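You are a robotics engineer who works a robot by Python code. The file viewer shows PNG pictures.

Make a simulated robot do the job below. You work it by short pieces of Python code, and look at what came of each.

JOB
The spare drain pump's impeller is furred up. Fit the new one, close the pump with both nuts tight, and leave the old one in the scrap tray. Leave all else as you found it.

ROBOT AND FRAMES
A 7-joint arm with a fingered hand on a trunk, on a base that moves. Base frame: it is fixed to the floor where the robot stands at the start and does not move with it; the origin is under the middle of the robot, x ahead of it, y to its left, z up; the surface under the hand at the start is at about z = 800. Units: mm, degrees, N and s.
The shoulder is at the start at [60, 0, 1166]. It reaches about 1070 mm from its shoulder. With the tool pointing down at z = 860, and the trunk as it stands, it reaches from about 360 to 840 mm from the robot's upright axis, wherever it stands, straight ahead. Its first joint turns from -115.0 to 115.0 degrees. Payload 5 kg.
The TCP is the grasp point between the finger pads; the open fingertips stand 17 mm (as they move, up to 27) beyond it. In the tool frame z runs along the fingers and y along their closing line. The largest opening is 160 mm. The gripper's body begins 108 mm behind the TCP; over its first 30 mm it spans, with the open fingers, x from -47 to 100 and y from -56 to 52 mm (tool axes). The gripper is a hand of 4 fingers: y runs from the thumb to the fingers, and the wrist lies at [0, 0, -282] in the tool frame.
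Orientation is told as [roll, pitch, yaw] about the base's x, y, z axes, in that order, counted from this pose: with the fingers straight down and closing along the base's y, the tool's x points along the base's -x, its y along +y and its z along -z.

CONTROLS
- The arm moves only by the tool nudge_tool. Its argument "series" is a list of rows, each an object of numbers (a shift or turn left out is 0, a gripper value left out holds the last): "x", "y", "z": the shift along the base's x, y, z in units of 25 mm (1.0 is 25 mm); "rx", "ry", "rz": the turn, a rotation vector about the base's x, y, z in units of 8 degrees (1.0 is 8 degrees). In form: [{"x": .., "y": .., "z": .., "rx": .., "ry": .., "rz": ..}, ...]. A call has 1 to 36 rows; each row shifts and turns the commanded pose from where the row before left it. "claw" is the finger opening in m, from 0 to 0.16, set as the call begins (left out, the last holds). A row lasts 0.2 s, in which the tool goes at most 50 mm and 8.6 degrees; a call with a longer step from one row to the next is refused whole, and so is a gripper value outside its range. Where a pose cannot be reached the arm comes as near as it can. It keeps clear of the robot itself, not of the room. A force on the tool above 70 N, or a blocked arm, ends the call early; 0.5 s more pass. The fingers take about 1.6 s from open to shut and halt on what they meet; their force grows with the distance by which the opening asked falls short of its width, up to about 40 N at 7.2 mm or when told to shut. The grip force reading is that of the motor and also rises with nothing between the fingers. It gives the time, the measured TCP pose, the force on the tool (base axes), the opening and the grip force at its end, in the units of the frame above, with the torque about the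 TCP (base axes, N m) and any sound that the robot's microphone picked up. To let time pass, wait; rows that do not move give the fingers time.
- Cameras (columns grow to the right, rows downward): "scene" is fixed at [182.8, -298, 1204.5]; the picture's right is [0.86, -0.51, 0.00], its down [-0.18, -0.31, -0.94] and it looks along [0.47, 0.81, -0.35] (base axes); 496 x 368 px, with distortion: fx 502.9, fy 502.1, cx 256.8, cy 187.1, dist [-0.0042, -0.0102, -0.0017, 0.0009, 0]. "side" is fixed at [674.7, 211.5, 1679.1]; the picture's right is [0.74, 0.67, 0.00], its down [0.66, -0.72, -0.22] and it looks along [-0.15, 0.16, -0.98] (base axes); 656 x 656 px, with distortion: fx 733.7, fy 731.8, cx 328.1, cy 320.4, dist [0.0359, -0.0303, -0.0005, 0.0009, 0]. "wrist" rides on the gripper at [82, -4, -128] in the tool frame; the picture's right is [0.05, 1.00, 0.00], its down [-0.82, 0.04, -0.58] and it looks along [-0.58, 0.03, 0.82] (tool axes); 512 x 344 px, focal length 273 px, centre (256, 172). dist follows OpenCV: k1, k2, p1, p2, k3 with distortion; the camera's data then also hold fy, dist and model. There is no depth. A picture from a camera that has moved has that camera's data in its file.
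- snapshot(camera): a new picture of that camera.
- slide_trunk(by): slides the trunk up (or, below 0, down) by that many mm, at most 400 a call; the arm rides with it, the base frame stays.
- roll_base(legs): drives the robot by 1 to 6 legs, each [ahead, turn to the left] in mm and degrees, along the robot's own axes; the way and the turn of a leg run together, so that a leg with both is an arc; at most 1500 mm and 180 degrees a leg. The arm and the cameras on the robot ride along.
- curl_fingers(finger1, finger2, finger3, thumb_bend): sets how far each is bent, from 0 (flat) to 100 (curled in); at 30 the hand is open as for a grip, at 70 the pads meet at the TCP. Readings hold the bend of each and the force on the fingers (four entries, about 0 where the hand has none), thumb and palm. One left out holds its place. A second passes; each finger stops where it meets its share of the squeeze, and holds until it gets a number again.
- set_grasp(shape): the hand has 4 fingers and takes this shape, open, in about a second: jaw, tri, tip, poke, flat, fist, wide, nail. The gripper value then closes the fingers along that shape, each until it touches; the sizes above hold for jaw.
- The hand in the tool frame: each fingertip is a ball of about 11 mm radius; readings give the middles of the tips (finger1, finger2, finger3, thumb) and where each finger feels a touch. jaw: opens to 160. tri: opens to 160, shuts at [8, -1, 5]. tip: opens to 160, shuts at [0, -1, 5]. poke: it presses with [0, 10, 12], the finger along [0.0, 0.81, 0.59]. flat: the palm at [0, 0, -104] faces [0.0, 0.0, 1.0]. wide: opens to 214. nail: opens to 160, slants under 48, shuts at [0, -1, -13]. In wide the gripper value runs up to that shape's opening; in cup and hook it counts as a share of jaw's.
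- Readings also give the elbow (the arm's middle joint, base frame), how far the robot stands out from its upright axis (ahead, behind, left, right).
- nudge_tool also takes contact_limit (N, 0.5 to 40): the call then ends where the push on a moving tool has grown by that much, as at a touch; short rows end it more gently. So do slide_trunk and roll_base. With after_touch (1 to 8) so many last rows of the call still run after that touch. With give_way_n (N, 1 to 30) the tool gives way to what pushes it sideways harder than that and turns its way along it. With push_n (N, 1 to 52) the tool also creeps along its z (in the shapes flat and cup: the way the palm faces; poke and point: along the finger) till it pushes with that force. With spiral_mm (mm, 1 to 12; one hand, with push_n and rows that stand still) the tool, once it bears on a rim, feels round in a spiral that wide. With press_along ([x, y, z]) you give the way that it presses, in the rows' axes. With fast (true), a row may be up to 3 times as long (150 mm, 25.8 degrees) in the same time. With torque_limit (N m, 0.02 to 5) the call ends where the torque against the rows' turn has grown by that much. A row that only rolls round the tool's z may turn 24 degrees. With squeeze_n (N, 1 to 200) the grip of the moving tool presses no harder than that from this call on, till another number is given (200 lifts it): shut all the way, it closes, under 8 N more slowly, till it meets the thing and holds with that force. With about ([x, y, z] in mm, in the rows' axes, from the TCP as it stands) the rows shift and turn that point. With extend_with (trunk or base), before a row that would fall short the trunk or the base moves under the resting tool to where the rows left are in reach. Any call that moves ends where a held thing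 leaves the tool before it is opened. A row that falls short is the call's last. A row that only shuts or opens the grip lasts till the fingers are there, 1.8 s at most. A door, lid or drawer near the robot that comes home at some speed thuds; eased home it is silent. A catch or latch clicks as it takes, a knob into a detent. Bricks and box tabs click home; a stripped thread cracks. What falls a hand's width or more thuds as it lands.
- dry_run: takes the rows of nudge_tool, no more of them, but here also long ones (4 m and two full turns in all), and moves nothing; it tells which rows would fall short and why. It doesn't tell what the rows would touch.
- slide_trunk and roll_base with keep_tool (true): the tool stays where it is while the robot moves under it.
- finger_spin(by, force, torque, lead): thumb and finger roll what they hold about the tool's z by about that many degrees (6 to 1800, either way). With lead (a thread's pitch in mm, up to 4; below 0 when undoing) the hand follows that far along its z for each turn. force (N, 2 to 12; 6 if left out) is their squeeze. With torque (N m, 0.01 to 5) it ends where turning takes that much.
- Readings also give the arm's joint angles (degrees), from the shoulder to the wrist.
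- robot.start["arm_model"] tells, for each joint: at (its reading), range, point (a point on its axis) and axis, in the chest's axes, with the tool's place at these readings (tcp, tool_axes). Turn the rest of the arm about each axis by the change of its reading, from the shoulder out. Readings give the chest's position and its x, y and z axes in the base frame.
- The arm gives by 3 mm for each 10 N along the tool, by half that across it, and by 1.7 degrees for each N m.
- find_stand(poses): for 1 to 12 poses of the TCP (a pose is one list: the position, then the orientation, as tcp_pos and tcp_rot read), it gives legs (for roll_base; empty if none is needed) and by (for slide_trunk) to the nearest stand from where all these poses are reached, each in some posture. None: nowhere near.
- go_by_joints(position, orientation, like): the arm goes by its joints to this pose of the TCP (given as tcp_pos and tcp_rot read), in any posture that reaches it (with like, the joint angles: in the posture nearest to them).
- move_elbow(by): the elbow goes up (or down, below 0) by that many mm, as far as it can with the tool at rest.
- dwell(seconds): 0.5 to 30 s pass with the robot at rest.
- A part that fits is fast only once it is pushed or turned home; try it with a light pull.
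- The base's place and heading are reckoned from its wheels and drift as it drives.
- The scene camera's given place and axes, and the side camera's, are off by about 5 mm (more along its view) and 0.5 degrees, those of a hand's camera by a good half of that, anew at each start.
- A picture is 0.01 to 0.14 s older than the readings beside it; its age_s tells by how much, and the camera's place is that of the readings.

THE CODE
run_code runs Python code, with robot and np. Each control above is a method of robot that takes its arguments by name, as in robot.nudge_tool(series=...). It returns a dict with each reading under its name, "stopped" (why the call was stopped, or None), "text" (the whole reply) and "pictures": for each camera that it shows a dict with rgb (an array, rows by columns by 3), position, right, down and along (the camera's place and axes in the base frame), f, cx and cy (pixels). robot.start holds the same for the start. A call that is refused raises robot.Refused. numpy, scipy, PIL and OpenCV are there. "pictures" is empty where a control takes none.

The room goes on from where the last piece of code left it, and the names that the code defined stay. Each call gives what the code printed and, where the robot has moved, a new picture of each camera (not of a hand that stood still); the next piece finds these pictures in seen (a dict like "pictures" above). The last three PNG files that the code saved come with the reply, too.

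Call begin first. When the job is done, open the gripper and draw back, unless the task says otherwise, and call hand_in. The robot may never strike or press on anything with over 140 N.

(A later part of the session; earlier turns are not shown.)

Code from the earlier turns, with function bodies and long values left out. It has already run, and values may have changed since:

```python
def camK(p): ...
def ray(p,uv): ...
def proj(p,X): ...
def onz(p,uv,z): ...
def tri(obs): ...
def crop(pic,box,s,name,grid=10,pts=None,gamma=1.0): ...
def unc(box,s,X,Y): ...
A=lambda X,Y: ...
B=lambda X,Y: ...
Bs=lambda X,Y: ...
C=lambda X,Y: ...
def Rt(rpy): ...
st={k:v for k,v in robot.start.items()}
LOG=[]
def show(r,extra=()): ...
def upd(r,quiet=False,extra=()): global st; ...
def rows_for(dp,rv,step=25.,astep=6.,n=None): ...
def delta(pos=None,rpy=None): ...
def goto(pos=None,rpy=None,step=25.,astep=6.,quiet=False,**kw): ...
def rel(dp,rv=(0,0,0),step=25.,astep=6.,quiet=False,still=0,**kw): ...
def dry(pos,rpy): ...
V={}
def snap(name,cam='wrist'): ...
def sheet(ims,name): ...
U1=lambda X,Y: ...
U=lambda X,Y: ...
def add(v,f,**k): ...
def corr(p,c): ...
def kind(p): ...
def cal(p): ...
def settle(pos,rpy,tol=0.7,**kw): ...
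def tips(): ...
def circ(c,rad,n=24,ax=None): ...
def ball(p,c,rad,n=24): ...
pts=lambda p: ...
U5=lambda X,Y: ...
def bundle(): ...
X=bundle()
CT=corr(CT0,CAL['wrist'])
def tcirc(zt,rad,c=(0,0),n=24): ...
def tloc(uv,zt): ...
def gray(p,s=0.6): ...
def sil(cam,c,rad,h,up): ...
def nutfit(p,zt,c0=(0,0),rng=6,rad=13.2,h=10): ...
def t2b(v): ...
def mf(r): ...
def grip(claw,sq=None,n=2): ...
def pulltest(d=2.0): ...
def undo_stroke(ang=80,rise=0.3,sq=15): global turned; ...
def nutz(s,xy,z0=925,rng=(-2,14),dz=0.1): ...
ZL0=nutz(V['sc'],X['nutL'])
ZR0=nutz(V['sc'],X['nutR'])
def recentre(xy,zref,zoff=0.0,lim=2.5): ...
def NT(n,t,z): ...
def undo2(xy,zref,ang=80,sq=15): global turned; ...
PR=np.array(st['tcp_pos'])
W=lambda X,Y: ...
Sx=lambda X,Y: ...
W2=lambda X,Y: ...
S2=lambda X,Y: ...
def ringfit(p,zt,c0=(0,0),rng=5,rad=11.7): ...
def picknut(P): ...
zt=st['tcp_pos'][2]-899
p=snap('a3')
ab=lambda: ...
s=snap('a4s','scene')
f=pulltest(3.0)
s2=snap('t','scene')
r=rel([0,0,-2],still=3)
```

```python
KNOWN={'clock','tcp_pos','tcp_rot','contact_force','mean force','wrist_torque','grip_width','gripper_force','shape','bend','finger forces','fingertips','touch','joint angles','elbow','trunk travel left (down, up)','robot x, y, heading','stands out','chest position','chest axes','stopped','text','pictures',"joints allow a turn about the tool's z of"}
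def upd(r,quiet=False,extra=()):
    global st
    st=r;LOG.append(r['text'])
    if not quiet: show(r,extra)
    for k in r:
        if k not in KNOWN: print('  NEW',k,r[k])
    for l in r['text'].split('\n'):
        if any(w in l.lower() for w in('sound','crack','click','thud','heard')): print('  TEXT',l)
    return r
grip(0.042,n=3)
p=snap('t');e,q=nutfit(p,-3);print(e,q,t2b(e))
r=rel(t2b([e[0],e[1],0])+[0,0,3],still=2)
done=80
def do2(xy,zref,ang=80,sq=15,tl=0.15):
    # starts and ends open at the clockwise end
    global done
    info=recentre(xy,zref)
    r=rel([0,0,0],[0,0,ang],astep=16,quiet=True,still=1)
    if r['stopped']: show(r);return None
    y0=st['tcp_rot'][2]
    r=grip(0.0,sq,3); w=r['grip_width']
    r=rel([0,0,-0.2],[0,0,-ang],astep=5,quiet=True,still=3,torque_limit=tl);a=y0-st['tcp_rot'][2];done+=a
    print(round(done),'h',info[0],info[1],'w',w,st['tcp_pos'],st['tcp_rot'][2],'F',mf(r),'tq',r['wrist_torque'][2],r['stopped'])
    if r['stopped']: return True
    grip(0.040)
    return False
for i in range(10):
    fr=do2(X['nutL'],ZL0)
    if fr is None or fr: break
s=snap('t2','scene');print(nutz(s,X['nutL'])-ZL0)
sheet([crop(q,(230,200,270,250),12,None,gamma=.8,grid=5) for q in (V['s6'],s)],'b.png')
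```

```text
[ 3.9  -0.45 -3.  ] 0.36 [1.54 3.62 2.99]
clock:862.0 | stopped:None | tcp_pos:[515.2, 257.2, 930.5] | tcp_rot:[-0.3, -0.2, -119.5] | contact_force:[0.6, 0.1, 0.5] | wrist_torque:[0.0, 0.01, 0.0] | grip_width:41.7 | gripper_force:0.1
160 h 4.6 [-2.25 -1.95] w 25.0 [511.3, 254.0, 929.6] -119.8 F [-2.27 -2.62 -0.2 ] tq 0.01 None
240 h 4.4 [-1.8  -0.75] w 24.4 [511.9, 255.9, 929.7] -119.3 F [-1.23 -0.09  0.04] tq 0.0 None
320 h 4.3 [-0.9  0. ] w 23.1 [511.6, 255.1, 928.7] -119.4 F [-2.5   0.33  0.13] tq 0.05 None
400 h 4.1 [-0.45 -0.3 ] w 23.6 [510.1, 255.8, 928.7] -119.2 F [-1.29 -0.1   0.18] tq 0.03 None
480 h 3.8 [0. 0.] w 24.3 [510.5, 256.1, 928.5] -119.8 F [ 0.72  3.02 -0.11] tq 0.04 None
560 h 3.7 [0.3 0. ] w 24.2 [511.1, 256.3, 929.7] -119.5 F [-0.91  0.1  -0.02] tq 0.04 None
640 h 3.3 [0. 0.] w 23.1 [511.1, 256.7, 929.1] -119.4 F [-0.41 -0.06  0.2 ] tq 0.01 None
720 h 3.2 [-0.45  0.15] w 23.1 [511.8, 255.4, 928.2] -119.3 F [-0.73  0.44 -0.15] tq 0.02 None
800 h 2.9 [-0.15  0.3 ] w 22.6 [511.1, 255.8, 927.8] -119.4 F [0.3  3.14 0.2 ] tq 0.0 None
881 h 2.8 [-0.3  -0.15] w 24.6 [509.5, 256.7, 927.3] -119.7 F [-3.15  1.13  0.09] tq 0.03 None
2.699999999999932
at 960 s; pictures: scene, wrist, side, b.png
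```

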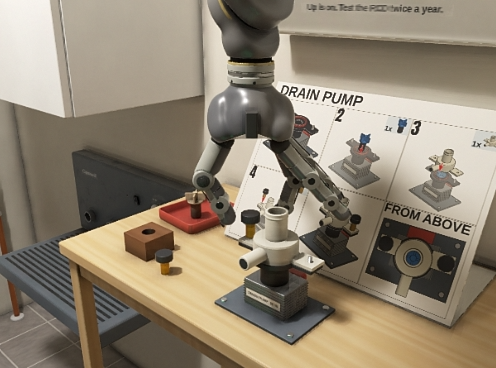

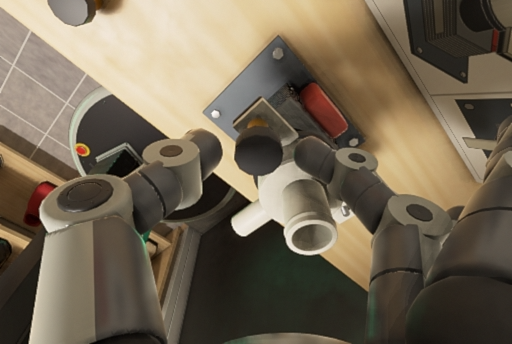

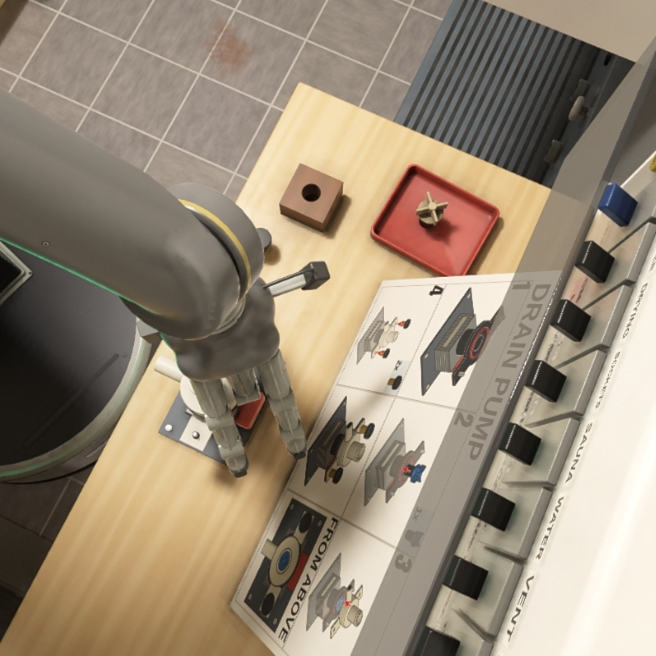

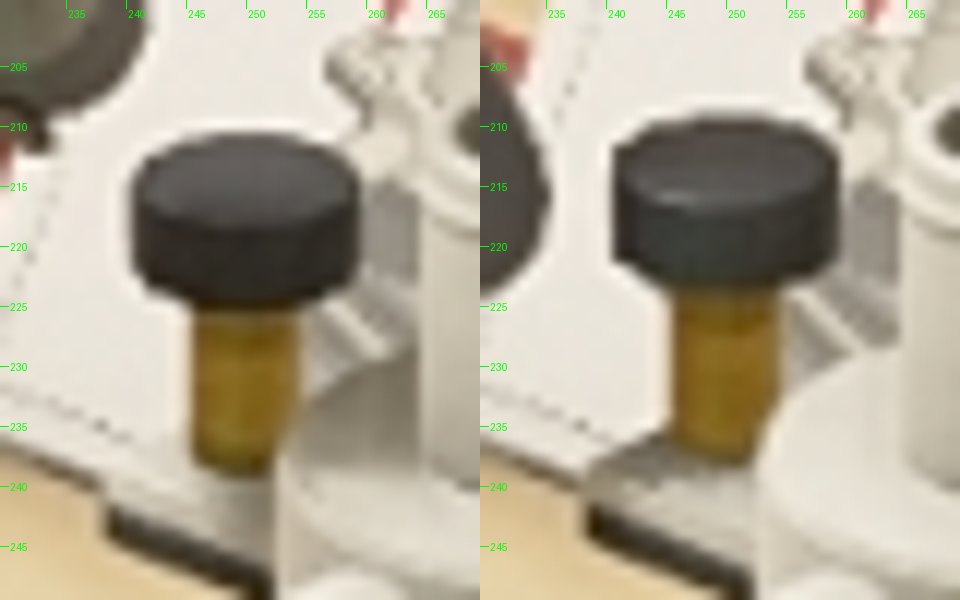

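```python
for i in range(9):
    fr=do2(X['nutL'],ZL0)
    if fr is None or fr: break
s=snap('t2','scene');print(nutz(s,X['nutL'])-ZL0);doneL=done
```

```text
961 h 2.7 [ 0.3  -0.15] w 24.0 [511.0, 256.8, 927.2] -119.5 F [-1.29  3.32  0.35] tq 0.05 None
1041 h 2.3 [ 1.05 -0.3 ] w 24.1 [511.6, 257.1, 927.4] -119.7 F [ 1.08  2.68 -0.01] tq 0.01 None
1122 h 2.2 [-0.3   0.45] w 24.2 [512.0, 258.1, 927.4] -120.0 F [0.54 2.94 0.09] tq 0.04 None
1202 h 1.9 [ 0.3  -0.15] w 23.7 [511.8, 255.5, 926.4] -119.5 F [-0.5  -0.12  0.14] tq 0.05 None
1282 h 1.8 [0.15 0.15] w 23.5 [511.3, 255.8, 925.7] -119.4 F [-0.99 -0.15  0.14] tq -0.03 None
1362 h 1.5 [-0.3 -0.3] w 24.1 [511.2, 256.7, 926.3] -119.4 F [-0.76 -0.03 -0.05] tq 0.05 None
1442 h 1.3 [0.45 0.45] w 24.0 [511.4, 256.3, 926.2] -119.6 F [-1.63  0.09 -0.07] tq 0.06 None
1522 h 1.2 [-0.15  0.15] w 23.6 [510.7, 255.0, 924.6] -119.5 F [-0.85 -0.34 -0.1 ] tq 0.02 None
1603 h 0.8 [-0.3  0. ] w 22.7 [510.9, 254.8, 927.0] -119.6 F [-3.18  1.54  0.09] tq -0.01 None
0.6999999999999318
at 1050 s; pictures: scene, wrist, side
```

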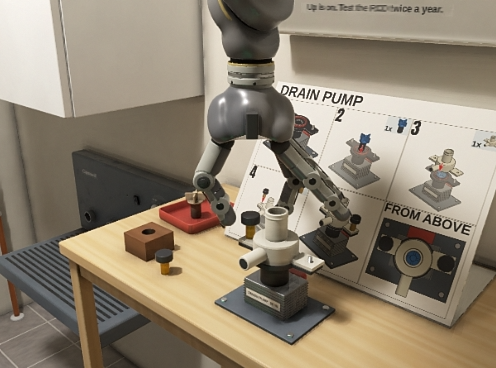

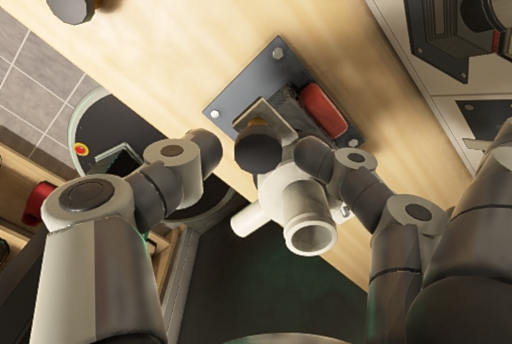

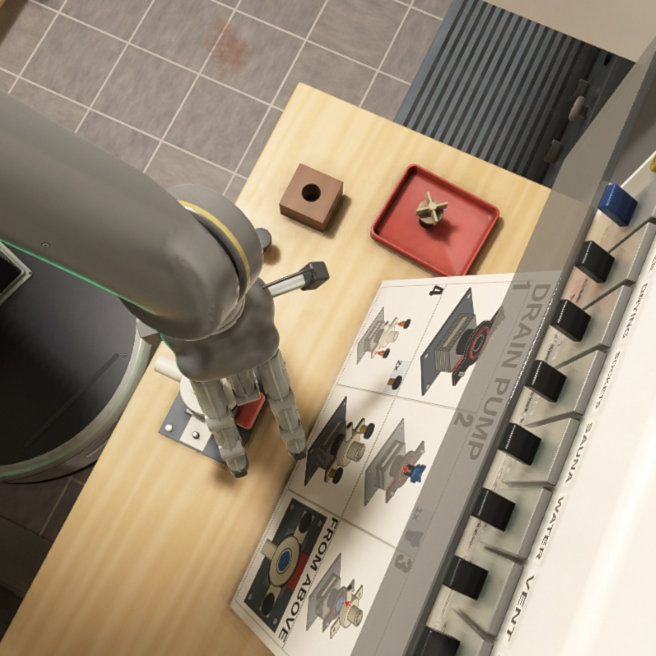

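```python
r=rel([0,0,0],[0,0,47],astep=12,claw=0.047,quiet=True)
r=rel([0,0,60],step=10)
p,e=picknut(PR)
crop(p,(200,100,320,200),6,'a.png',pts=sil(CT,e,13.2,10,[0,0,-1])[0]);crop(snap('t2','scene'),(130,225,210,290),9,'b.png')
```

```text
clock:1053.1 | stopped:None | tcp_pos:[510.6, 256.1, 986.8] | tcp_rot:[0.0, -0.2, -72.4] | contact_force:[-0.7, -0.4, 0.5] | wrist_torque:[0.0, 0.0, 0.03] | grip_width:45.8 | gripper_force:0.1
clock:1055.4 | stopped:None | tcp_pos:[425.6, 371.6, 989.8] | tcp_rot:[-0.1, -0.3, -72.7] | contact_force:[0.3, -0.5, -0.7] | wrist_torque:[0.0, 0.04, 0.04] | grip_width:45.8 | gripper_force:0.1
clock:1057.5 | stopped:None | tcp_pos:[425.8, 372.8, 865.6] | tcp_rot:[0.1, 0.2, -72.9] | contact_force:[0.3, 0.6, 0.0] | wrist_torque:[0.02, 0.01, 0.01] | grip_width:45.8 | gripper_force:0.0
[-0.6  -0.45 33.1 ] 0.26
clock:1060.6 | stopped:None | tcp_pos:[424.6, 372.8, 832.8] | tcp_rot:[0.2, 0.2, -72.8] | contact_force:[0.5, -0.6, 0.0] | wrist_torque:[0.02, 0.03, 0.01] | grip_width:45.8 | gripper_force:0.1
clock:1061.1 | stopped:None | tcp_pos:[424.6, 372.6, 833.1] | tcp_rot:[0.2, 0.3, -72.9] | contact_force:[-0.4, -0.1, 0.5] | wrist_torque:[0.02, 0.0, 0.0] | grip_width:45.8 | gripper_force:0.0
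[-1.5  0.3  0. ] 0.28
at 1061 s; pictures: scene, wrist, side, a.png, b.png
```

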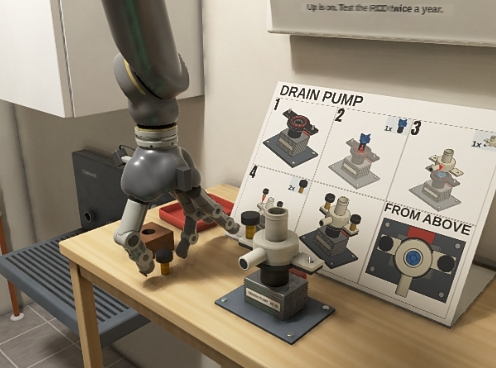

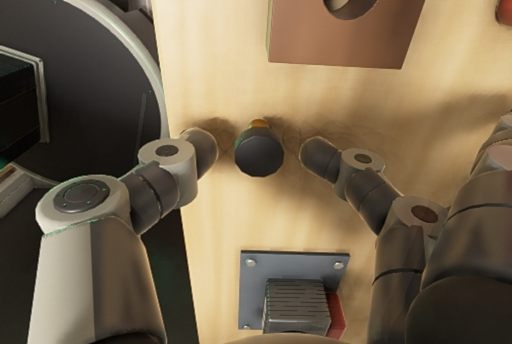

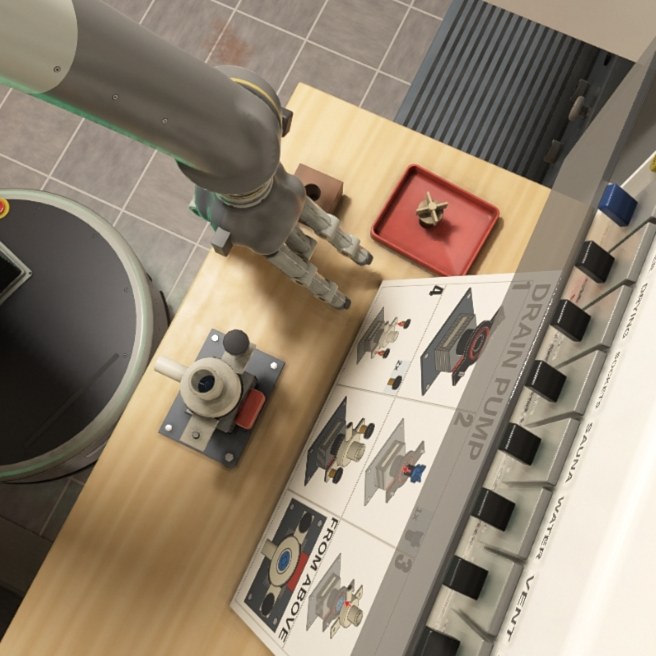

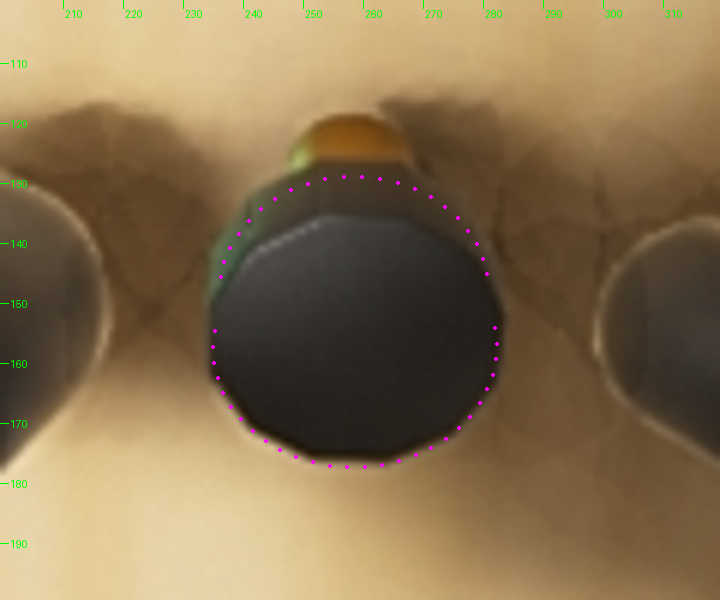

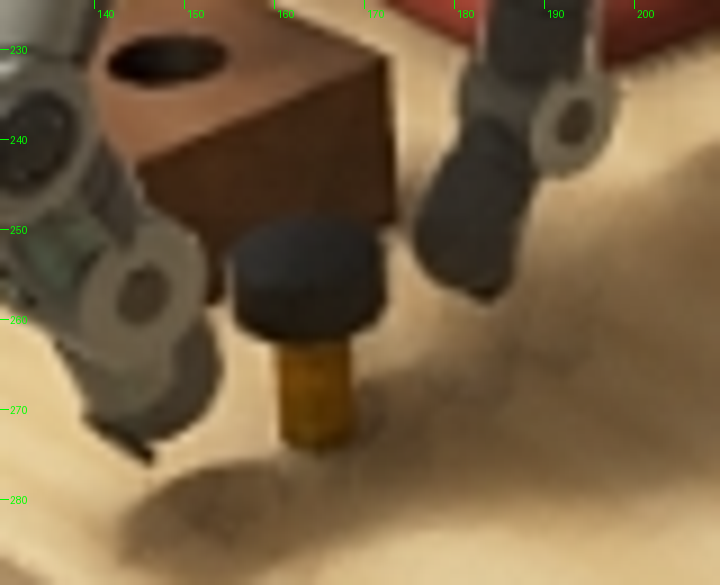

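```python
r=rel(t2b([-0.4,0.3,0]),quiet=True,still=1)
r=grip(0.0,15,4);r=upd(robot.dwell(seconds=0.6),extra=['finger forces','touch']);print(mf(r))
r=rel([0,0,10],step=2,contact_limit=5)
r=goto([425,373,1005],step=12)
r=goto([543,156.7,1005],[0,0,-27],step=12,astep=5)
r=goto([543,156.7,965],[0,0,-27],step=8)
r=goto([543,156.7,945],step=3,contact_limit=3);r=upd(robot.dwell(seconds=0.5))
p=snap('b1');s=snap('b1s','scene');zt=st['tcp_pos'][2]-899
crop(p,(230,95,290,185),9,'a.png',pts=np.vstack([tcirc(zt,3)]));sheet([crop(q,(295,228,325,270),18,None,gamma=.8,grid=5) for q in (V['s6'],s)],'b.png')
```

```text
clock:1064.5 | stopped:None | tcp_pos:[424.6, 372.6, 833.0] | tcp_rot:[0.2, 0.3, -72.9] | contact_force:[0.4, 0.3, 0.0] | wrist_torque:[0.02, 0.0, -0.04] | grip_width:22.8 | gripper_force:15.1 | finger forces:[0.0, 13.1, 0.1, 0.0, 13.0, 0.1] | touch:[None, [1.5, 14.2, 6.3], None, [0.4, -13.3, 5.4]]
[-0.07 -0.23  0.19]
clock:1065.9 | stopped:None | tcp_pos:[423.5, 371.6, 842.6] | tcp_rot:[0.2, 0.3, -72.9] | contact_force:[-0.3, 0.2, -1.1] | wrist_torque:[0.04, 0.01, -0.01] | grip_width:22.8 | gripper_force:15.1
clock:1069.2 | stopped:None | tcp_pos:[425.9, 372.3, 1004.7] | tcp_rot:[0.2, 0.3, -72.9] | contact_force:[0.4, -0.2, -0.7] | wrist_torque:[-0.03, 0.01, 0.01] | grip_width:22.8 | gripper_force:15.3
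clock:1073.8 | stopped:None | tcp_pos:[542.9, 156.2, 1005.1] | tcp_rot:[-0.2, 0.1, -26.7] | contact_force:[0.2, -1.1, -0.3] | wrist_torque:[-0.01, 0.0, 0.0] | grip_width:22.8 | gripper_force:14.9
clock:1075.5 | stopped:None | tcp_pos:[543.2, 157.4, 965.6] | tcp_rot:[0.0, 0.2, -27.2] | contact_force:[0.0, 0.1, 0.3] | wrist_torque:[-0.01, -0.03, 0.01] | grip_width:22.7 | gripper_force:14.5
clock:1077.3 | stopped:None | tcp_pos:[543.8, 156.6, 945.6] | tcp_rot:[0.0, 0.2, -27.2] | contact_force:[0.4, 0.9, 0.6] | wrist_torque:[0.0, 0.02, 0.03] | grip_width:22.7 | gripper_force:15.3
clock:1077.8 | stopped:None | tcp_pos:[543.6, 156.6, 945.6] | tcp_rot:[0.0, 0.2, -27.2] | contact_force:[0.0, 0.7, 0.0] | wrist_torque:[0.0, 0.02, 0.02] | grip_width:22.7 | gripper_force:15.2
at 1078 s; pictures: scene, wrist, side, a.png, b.png
```

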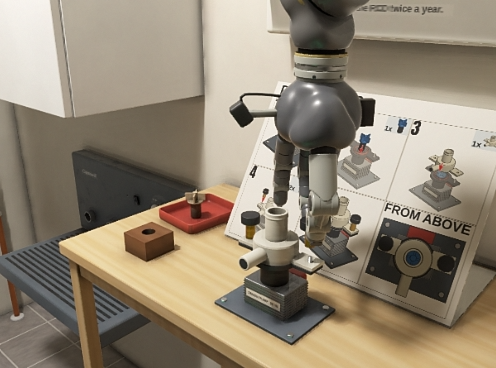

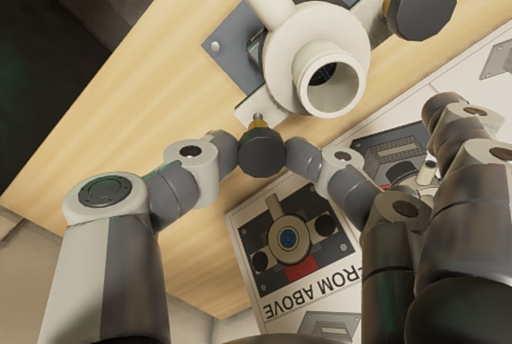

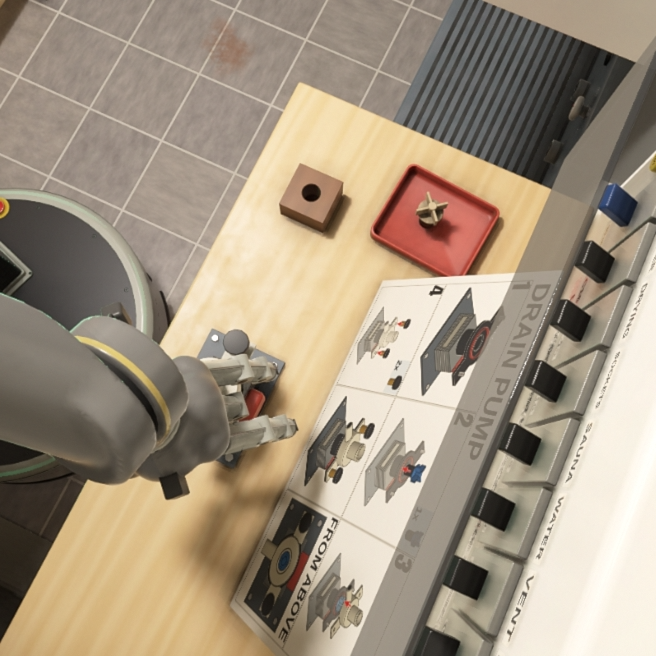

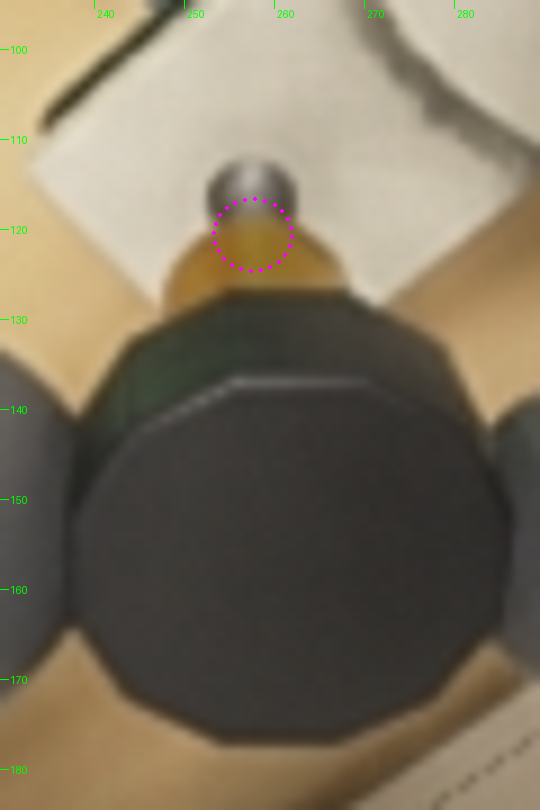

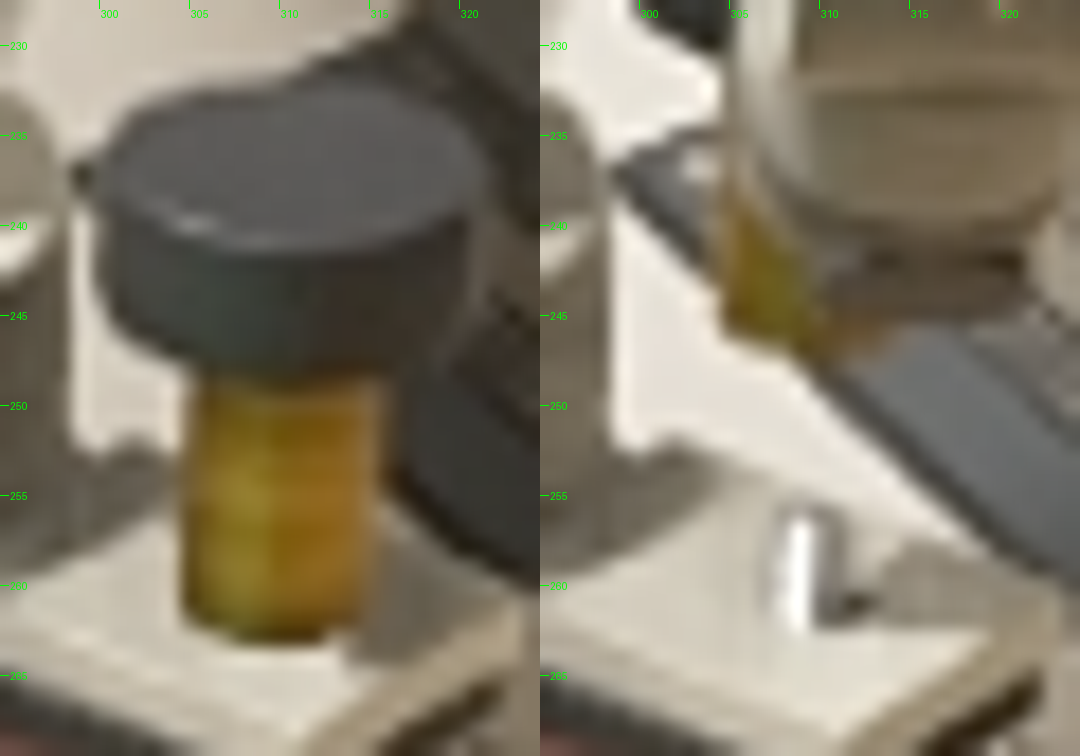

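```python
top=np.array([-0.5,1.9,-2.]);foot=np.array([0.0,0.2,33.])
axb=t2b(foot-top);axb/=np.linalg.norm(axb)
rv=np.degrees(np.cross(axb,[0,0,-1.]));print(rv)
r=rel([0,0,0],rv,astep=1.5,about=list(t2b(foot)),still=2)
r=rel([0,0,-7.5],step=1.5,contact_limit=2);r=upd(robot.dwell(seconds=0.5))
p=snap('b2');s=snap('b2s','scene')
crop(p,(230,95,290,185),9,'a.png');sheet([crop(q,(295,228,325,270),18,None,gamma=.8,grid=5) for q in (V['s6'],s)],'b.png')
```

```text
[ 2.01 -2.18  0.  ]
clock:1078.7 | stopped:None | tcp_pos:[542.5, 154.3, 945.6] | tcp_rot:[2.8, -1.0, -27.3] | contact_force:[-1.1, 0.3, -0.3] | wrist_torque:[-0.01, -0.01, -0.03] | grip_width:22.7 | gripper_force:14.6
clock:1080.2 | stopped:None | tcp_pos:[541.9, 154.3, 937.2] | tcp_rot:[2.8, -1.0, -27.3] | contact_force:[1.2, 1.1, -0.5] | wrist_torque:[0.03, 0.0, -0.03] | grip_width:22.7 | gripper_force:14.9
clock:1080.7 | stopped:None | tcp_pos:[542.0, 154.7, 937.2] | tcp_rot:[2.8, -1.0, -27.3] | contact_force:[-1.1, 0.1, -0.7] | wrist_torque:[0.01, 0.01, 0.03] | grip_width:22.7 | gripper_force:14.7
at 1081 s; pictures: scene, wrist, side, a.png, b.png
```

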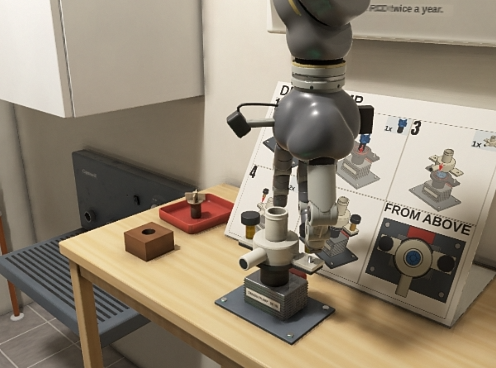

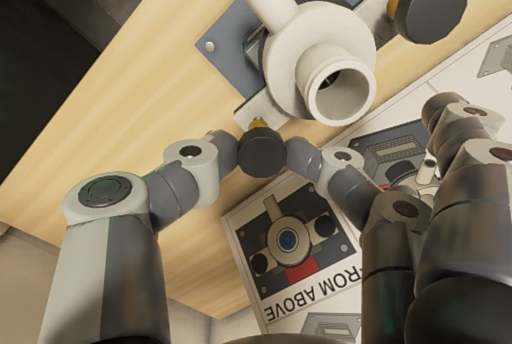

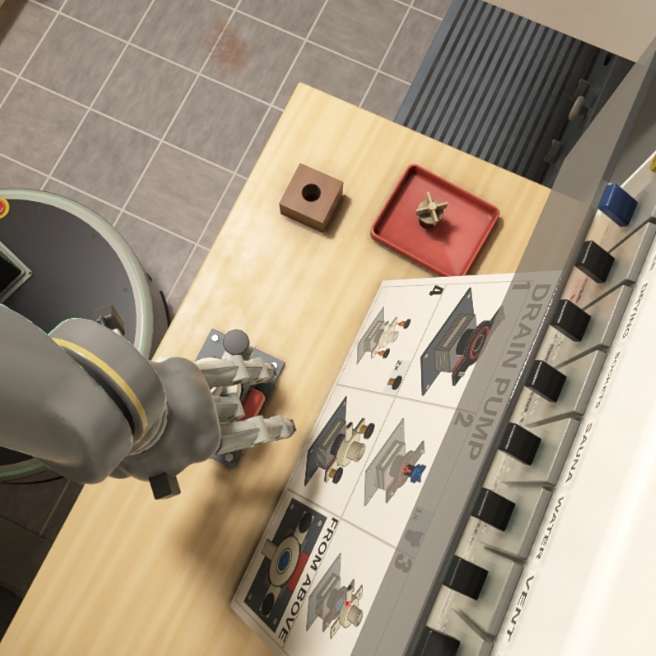

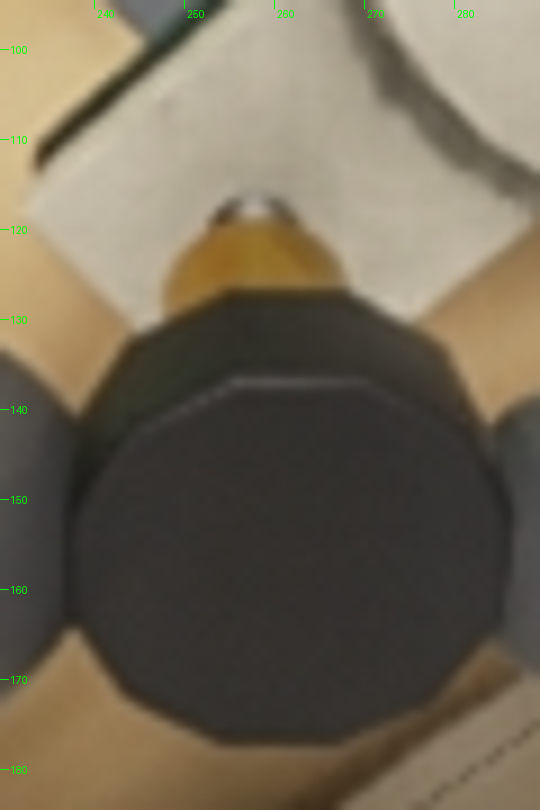

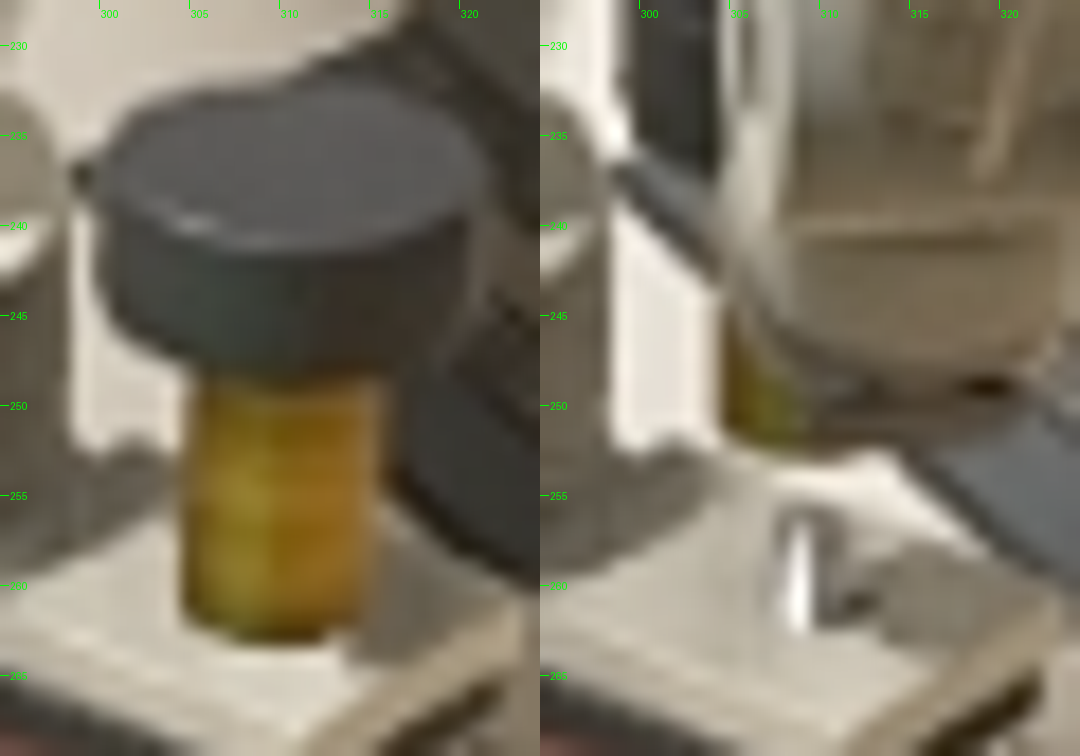

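```python
r=rel(np.r_[t2b([-0.45,0.4,0])[:2],0],quiet=True)
r=rel([0,0,-12],step=0.5,contact_limit=2.5);r=upd(robot.dwell(seconds=0.5));print(mf(r))
p=snap('b3');s=snap('b3s','scene')
crop(p,(230,95,290,185),9,'a.png');sheet([crop(q,(295,228,325,270),18,None,gamma=.8,grid=5) for q in (V['s6'],s)],'b.png')
```

```text
clock:1085.9 | stopped:stopped in row 22: the force on the tool changed by as much as was asked; the commanded pose now lies on the row's line, as far along as the tool got | tcp_pos:[544.2, 156.4, 927.4] | tcp_rot:[2.8, -1.0, -27.3] | contact_force:[3.2, -1.7, -1.0] | wrist_torque:[-0.01, -0.01, 0.0] | grip_width:22.7 | gripper_force:14.9
  NEW stopped in row 22 the force on the tool changed by as much as was asked; the commanded pose now lies on the row's line, as far along as the tool got
clock:1086.4 | stopped:None | tcp_pos:[544.2, 156.4, 927.4] | tcp_rot:[2.8, -1.0, -27.3] | contact_force:[3.2, -1.6, -1.7] | wrist_torque:[-0.01, 0.01, -0.03] | grip_width:22.7 | gripper_force:15.0
[ 2.82 -1.19 -1.91]
at 1086 s; pictures: scene, wrist, side, a.png, b.png
```

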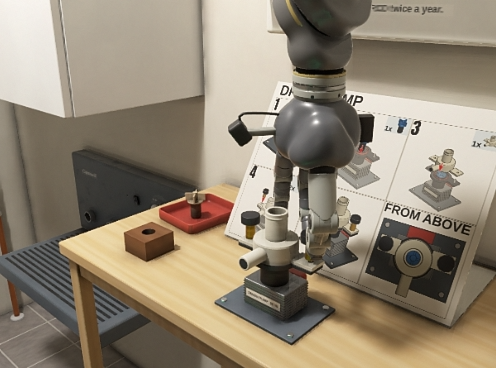

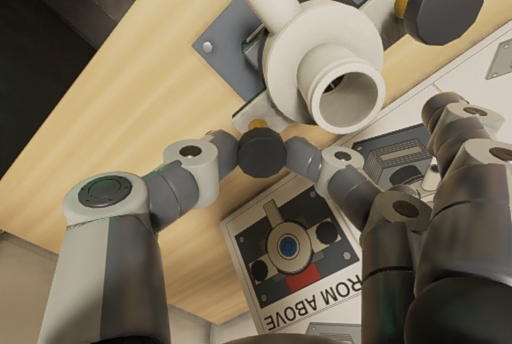

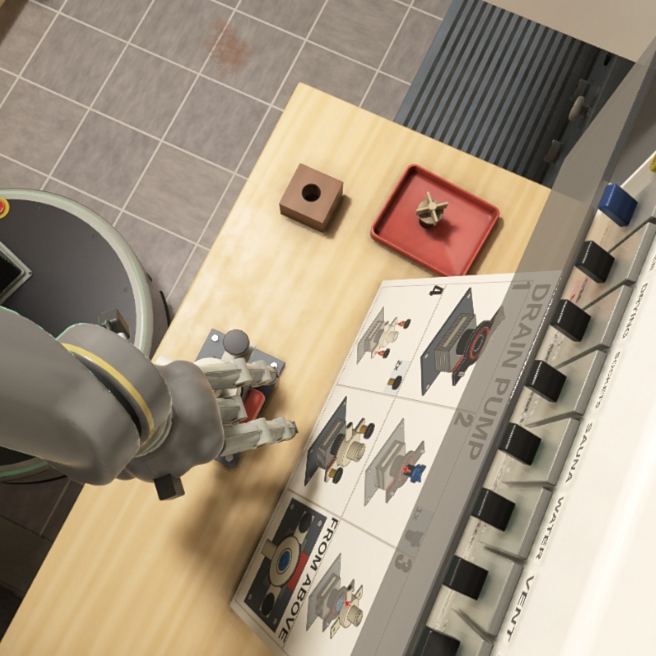

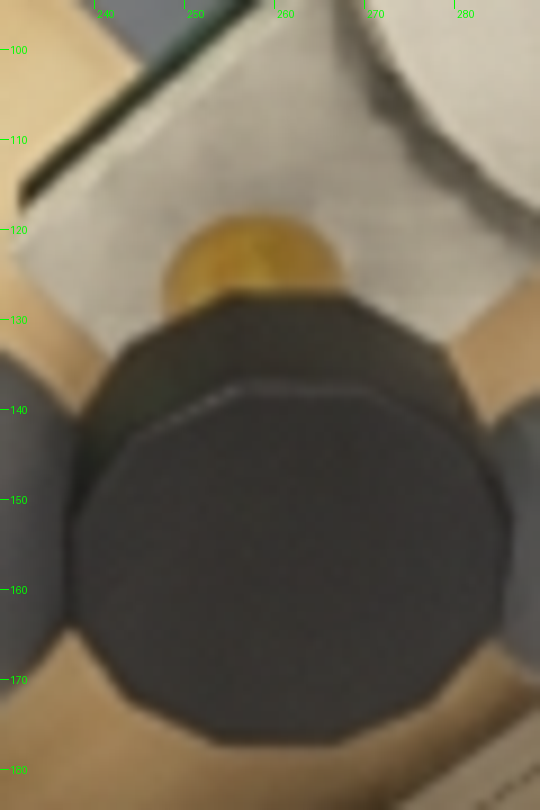

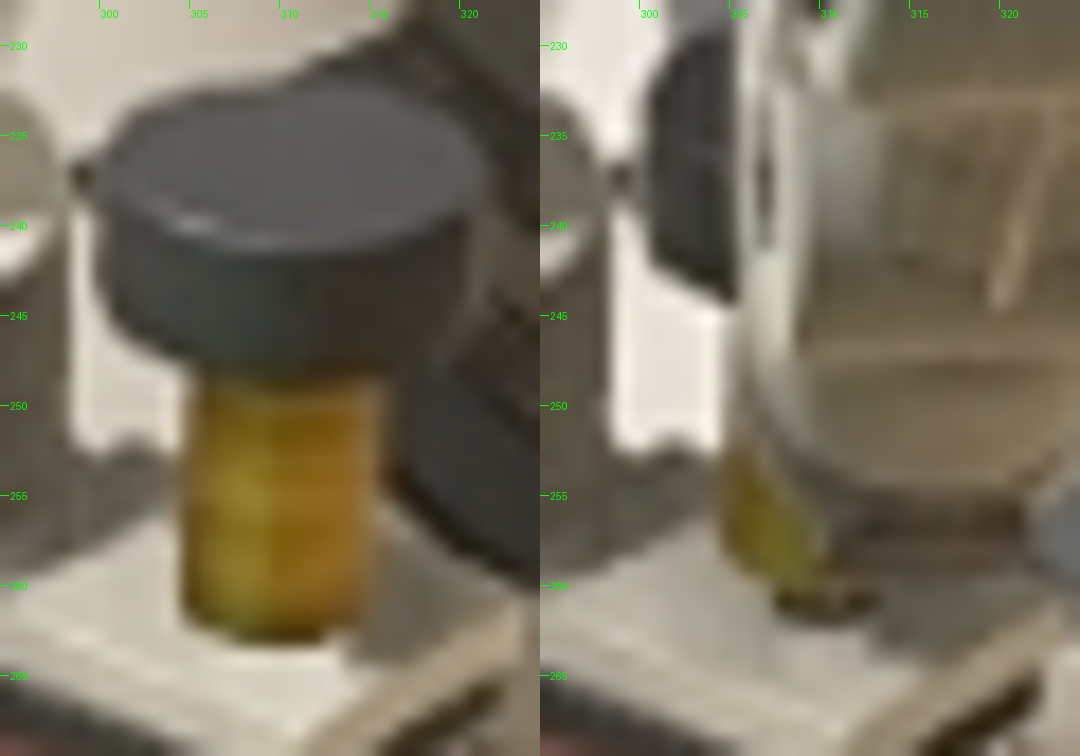

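```python
KNOWN|={f'stopped in row {i}' for i in range(40)}
r=rel([0.55,-0.25,-1.6],still=3);print(mf(r))
ab=lambda:list(t2b([-0.4,1.5,5]))
for i in range(4):
    r=rel([0,0,-0.1],[0,0,-19.5],astep=5,still=3,about=ab(),torque_limit=0.25);print(mf(r))
    if r['stopped']:break
s=snap('b4s','scene');print(nutz(s,X['nutR'])-ZR0)
f=pulltest(3.0);print('pull',f)
s2=snap('t','scene');print(nutz(s2,X['nutR'])-ZR0)
r=rel([0,0,-2],still=3);print(mf(r))
sheet([crop(q,(290,222,330,272),12,None,gamma=.8,grid=5) for q in (V['s6'],s,s2)],'b.png')
```

```text
clock:1087.2 | stopped:None | tcp_pos:[544.4, 156.3, 927.0] | tcp_rot:[2.8, -1.0, -27.3] | contact_force:[0.7, -0.4, 1.9] | wrist_torque:[-0.03, 0.02, 0.02] | grip_width:22.7 | gripper_force:14.2
[ 0.5  -0.78  2.41]
clock:1088.7 | stopped:None | tcp_pos:[542.0, 155.5, 926.9] | tcp_rot:[2.7, -1.0, -46.4] | contact_force:[-0.6, -0.6, 0.7] | wrist_torque:[0.03, -0.01, 0.01] | grip_width:22.7 | gripper_force:15.0
[ 0.43 -0.78  1.02]
clock:1090.2 | stopped:None | tcp_pos:[541.9, 155.2, 927.4] | tcp_rot:[2.5, -0.9, -66.0] | contact_force:[0.7, -4.7, 2.0] | wrist_torque:[-0.07, -0.04, 0.03] | grip_width:22.7 | gripper_force:15.3
[ 0.06 -3.58  2.64]
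clock:1091.7 | stopped:None | tcp_pos:[540.3, 155.5, 926.3] | tcp_rot:[2.7, -0.9, -85.7] | contact_force:[-2.7, -3.8, 3.3] | wrist_torque:[0.0, 0.04, 0.02] | grip_width:22.9 | gripper_force:15.0
[-2.7  -3.79  3.  ]
clock:1093.2 | stopped:None | tcp_pos:[539.8, 156.0, 926.2] | tcp_rot:[2.6, -1.4, -105.1] | contact_force:[-4.3, -2.9, 3.8] | wrist_torque:[-0.01, 0.09, 0.03] | grip_width:22.9 | gripper_force:15.7
[-3.99 -3.43  3.84]
4.7000000000000455
pull [-3.69 -2.63 -2.6 ]
4.7000000000000455
clock:1095.2 | stopped:None | tcp_pos:[539.9, 156.0, 926.5] | tcp_rot:[2.6, -1.4, -105.1] | contact_force:[-2.6, -3.2, 0.4] | wrist_torque:[-0.01, 0.06, 0.03] | grip_width:22.7 | gripper_force:15.3
[-2.75 -3.42  1.16]
at 1095 s; pictures: scene, wrist, side, b.png
```

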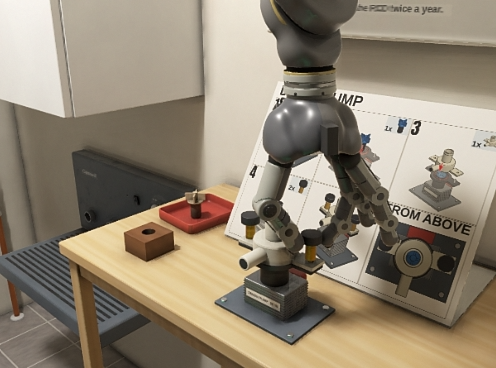

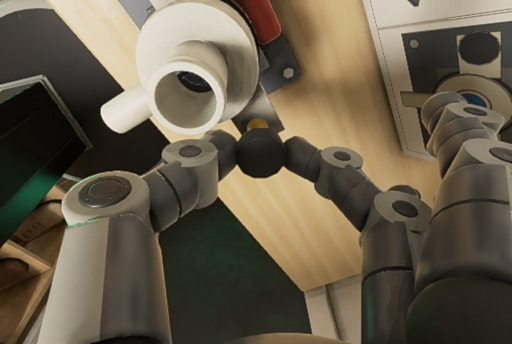

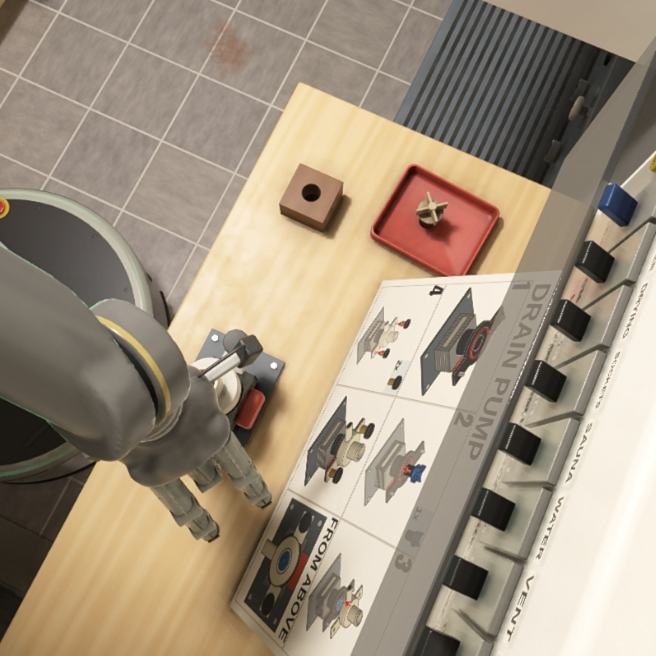

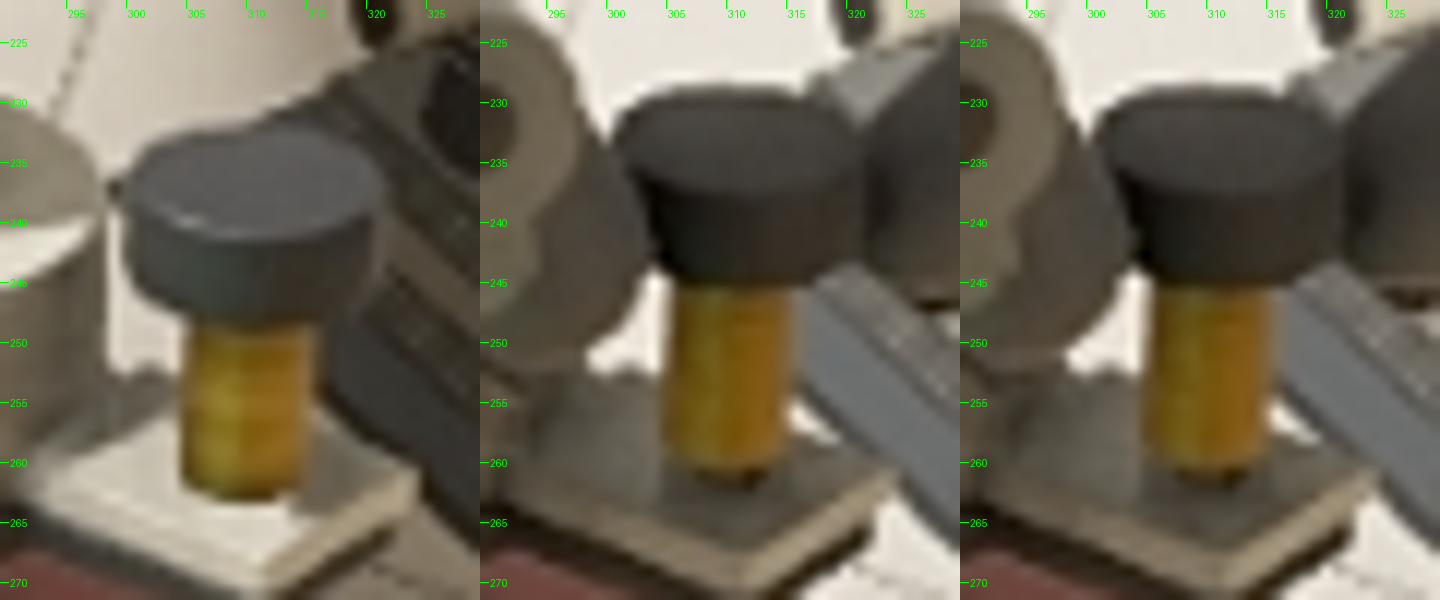

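```python
grip(0.042,n=3)
r=goto(np.array(st['tcp_pos'])+[1.5,1.0,3],[0,0,-104.5],astep=2);r=rel([0,0,0],still=2,quiet=True)
p=snap('t');e,q=nutfit(p,0);print(e,q,t2b(e))
r=rel(t2b([e[0],e[1],0]),still=2)
done=78
for i in range(19):
    fr=do2(X['nutR'],ZR0)
    if fr is None or fr: break
s=snap('t2','scene');print(nutz(s,X['nutR'])-ZR0)
sheet([crop(q,(290,222,330,272),12,None,gamma=.8,grid=5) for q in (V['s6'],s)],'b.png')
```

```text
clock:1098.3 | stopped:None | tcp_pos:[543.2, 158.0, 930.7] | tcp_rot:[0.3, 0.3, -104.5] | contact_force:[-1.3, -0.5, -0.3] | wrist_torque:[0.0, 0.0, -0.04] | grip_width:42.0 | gripper_force:0.1
[-1.95 -0.6   0.  ] 0.42 [-1.07 -1.74 -0.01]
clock:1099.6 | stopped:None | tcp_pos:[543.8, 156.3, 930.2] | tcp_rot:[0.3, 0.3, -104.5] | contact_force:[0.0, 0.2, -0.5] | wrist_torque:[0.03, 0.0, 0.0] | grip_width:42.0 | gripper_force:0.1
158 h 4.7 [-0.45 -0.15] w 23.9 [543.4, 156.5, 930.4] -104.8 F [-1.7  -2.19  0.53] tq 0.02 None
239 h 4.6 [-0.9 -0.3] w 23.1 [542.2, 155.5, 929.1] -104.7 F [-2.42  0.53  0.2 ] tq 0.04 None
319 h 4.3 [ 0.75 -0.3 ] w 23.5 [542.2, 156.4, 929.2] -104.4 F [-0.95 -0.04 -0.26] tq 0.01 None
399 h 4.2 [-0.45  0.15] w 22.8 [543.5, 156.1, 929.0] -104.8 F [-0.48  2.19  0.06] tq 0.01 None
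480 h 3.9 [0.9 0.3] w 24.2 [542.9, 157.0, 928.3] -104.9 F [-0.97 -0.44 -0.16] tq 0.04 None
560 h 3.7 [-0.9  0. ] w 23.3 [543.3, 156.4, 928.7] -104.5 F [-0.71  0.08 -0.13] tq -0.01 None
640 h 3.4 [0.45 0.  ] w 24.2 [542.4, 156.7, 927.8] -104.7 F [-1.26 -1.13 -0.03] tq 0.04 None
720 h 3.3 [ 0.15 -0.3 ] w 23.0 [543.3, 156.6, 929.2] -104.7 F [-0.48 -0.12  0.09] tq 0.06 None
800 h 3.0 [ 0.15 -0.45] w 22.8 [542.5, 157.1, 927.4] -104.8 F [ 0.01 -0.47  0.03] tq 0.02 None
880 h 2.8 [-0.3  -0.15] w 23.9 [541.6, 156.8, 929.4] -104.6 F [-1.5  -0.15  0.09] tq 0.01 None
960 h 2.6 [-0.3  0. ] w 23.5 [542.1, 156.3, 927.2] -104.4 F [-1.03  0.22  0.16] tq 0.03 None
1041 h 2.4 [-0.3  -0.15] w 23.4 [542.1, 157.2, 926.3] -104.5 F [-0.23  1.24 -0.2 ] tq 0.01 None
1121 h 2.3 [-0.15 -0.15] w 24.1 [543.1, 157.0, 927.5] -104.8 F [0.72 2.35 0.13] tq 0.01 None
1201 h 1.9 [ 0.15 -0.3 ] w 23.5 [542.8, 157.4, 926.6] -104.8 F [ 0.79  2.77 -0.01] tq 0.04 None
1282 h 1.7 [-0.15  0.45] w 23.0 [541.6, 156.4, 926.1] -104.7 F [-0.16  3.23 -0.51] tq 0.06 None
1361 h 1.5 [ 0.9 -0.6] w 23.1 [542.9, 157.7, 926.8] -104.4 F [2.14 2.13 0.14] tq 0.01 None
1441 h 1.3 [0.   0.15] w 22.8 [543.9, 158.0, 925.2] -104.7 F [ 1.37  2.54 -0.01] tq 0.05 None
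1522 h 1.0 [0.15 0.3 ] w 24.9 [541.9, 157.8, 926.0] -104.6 F [-2.28  0.98  0.22] tq 0.01 None
1602 h 0.9 [-0.3 -0.9] w 24.9 [542.2, 157.1, 926.9] -104.6 F [ 0.29  1.26 -0.17] tq 0.02 None
0.5
at 1284 s; pictures: scene, wrist, side, b.png
```

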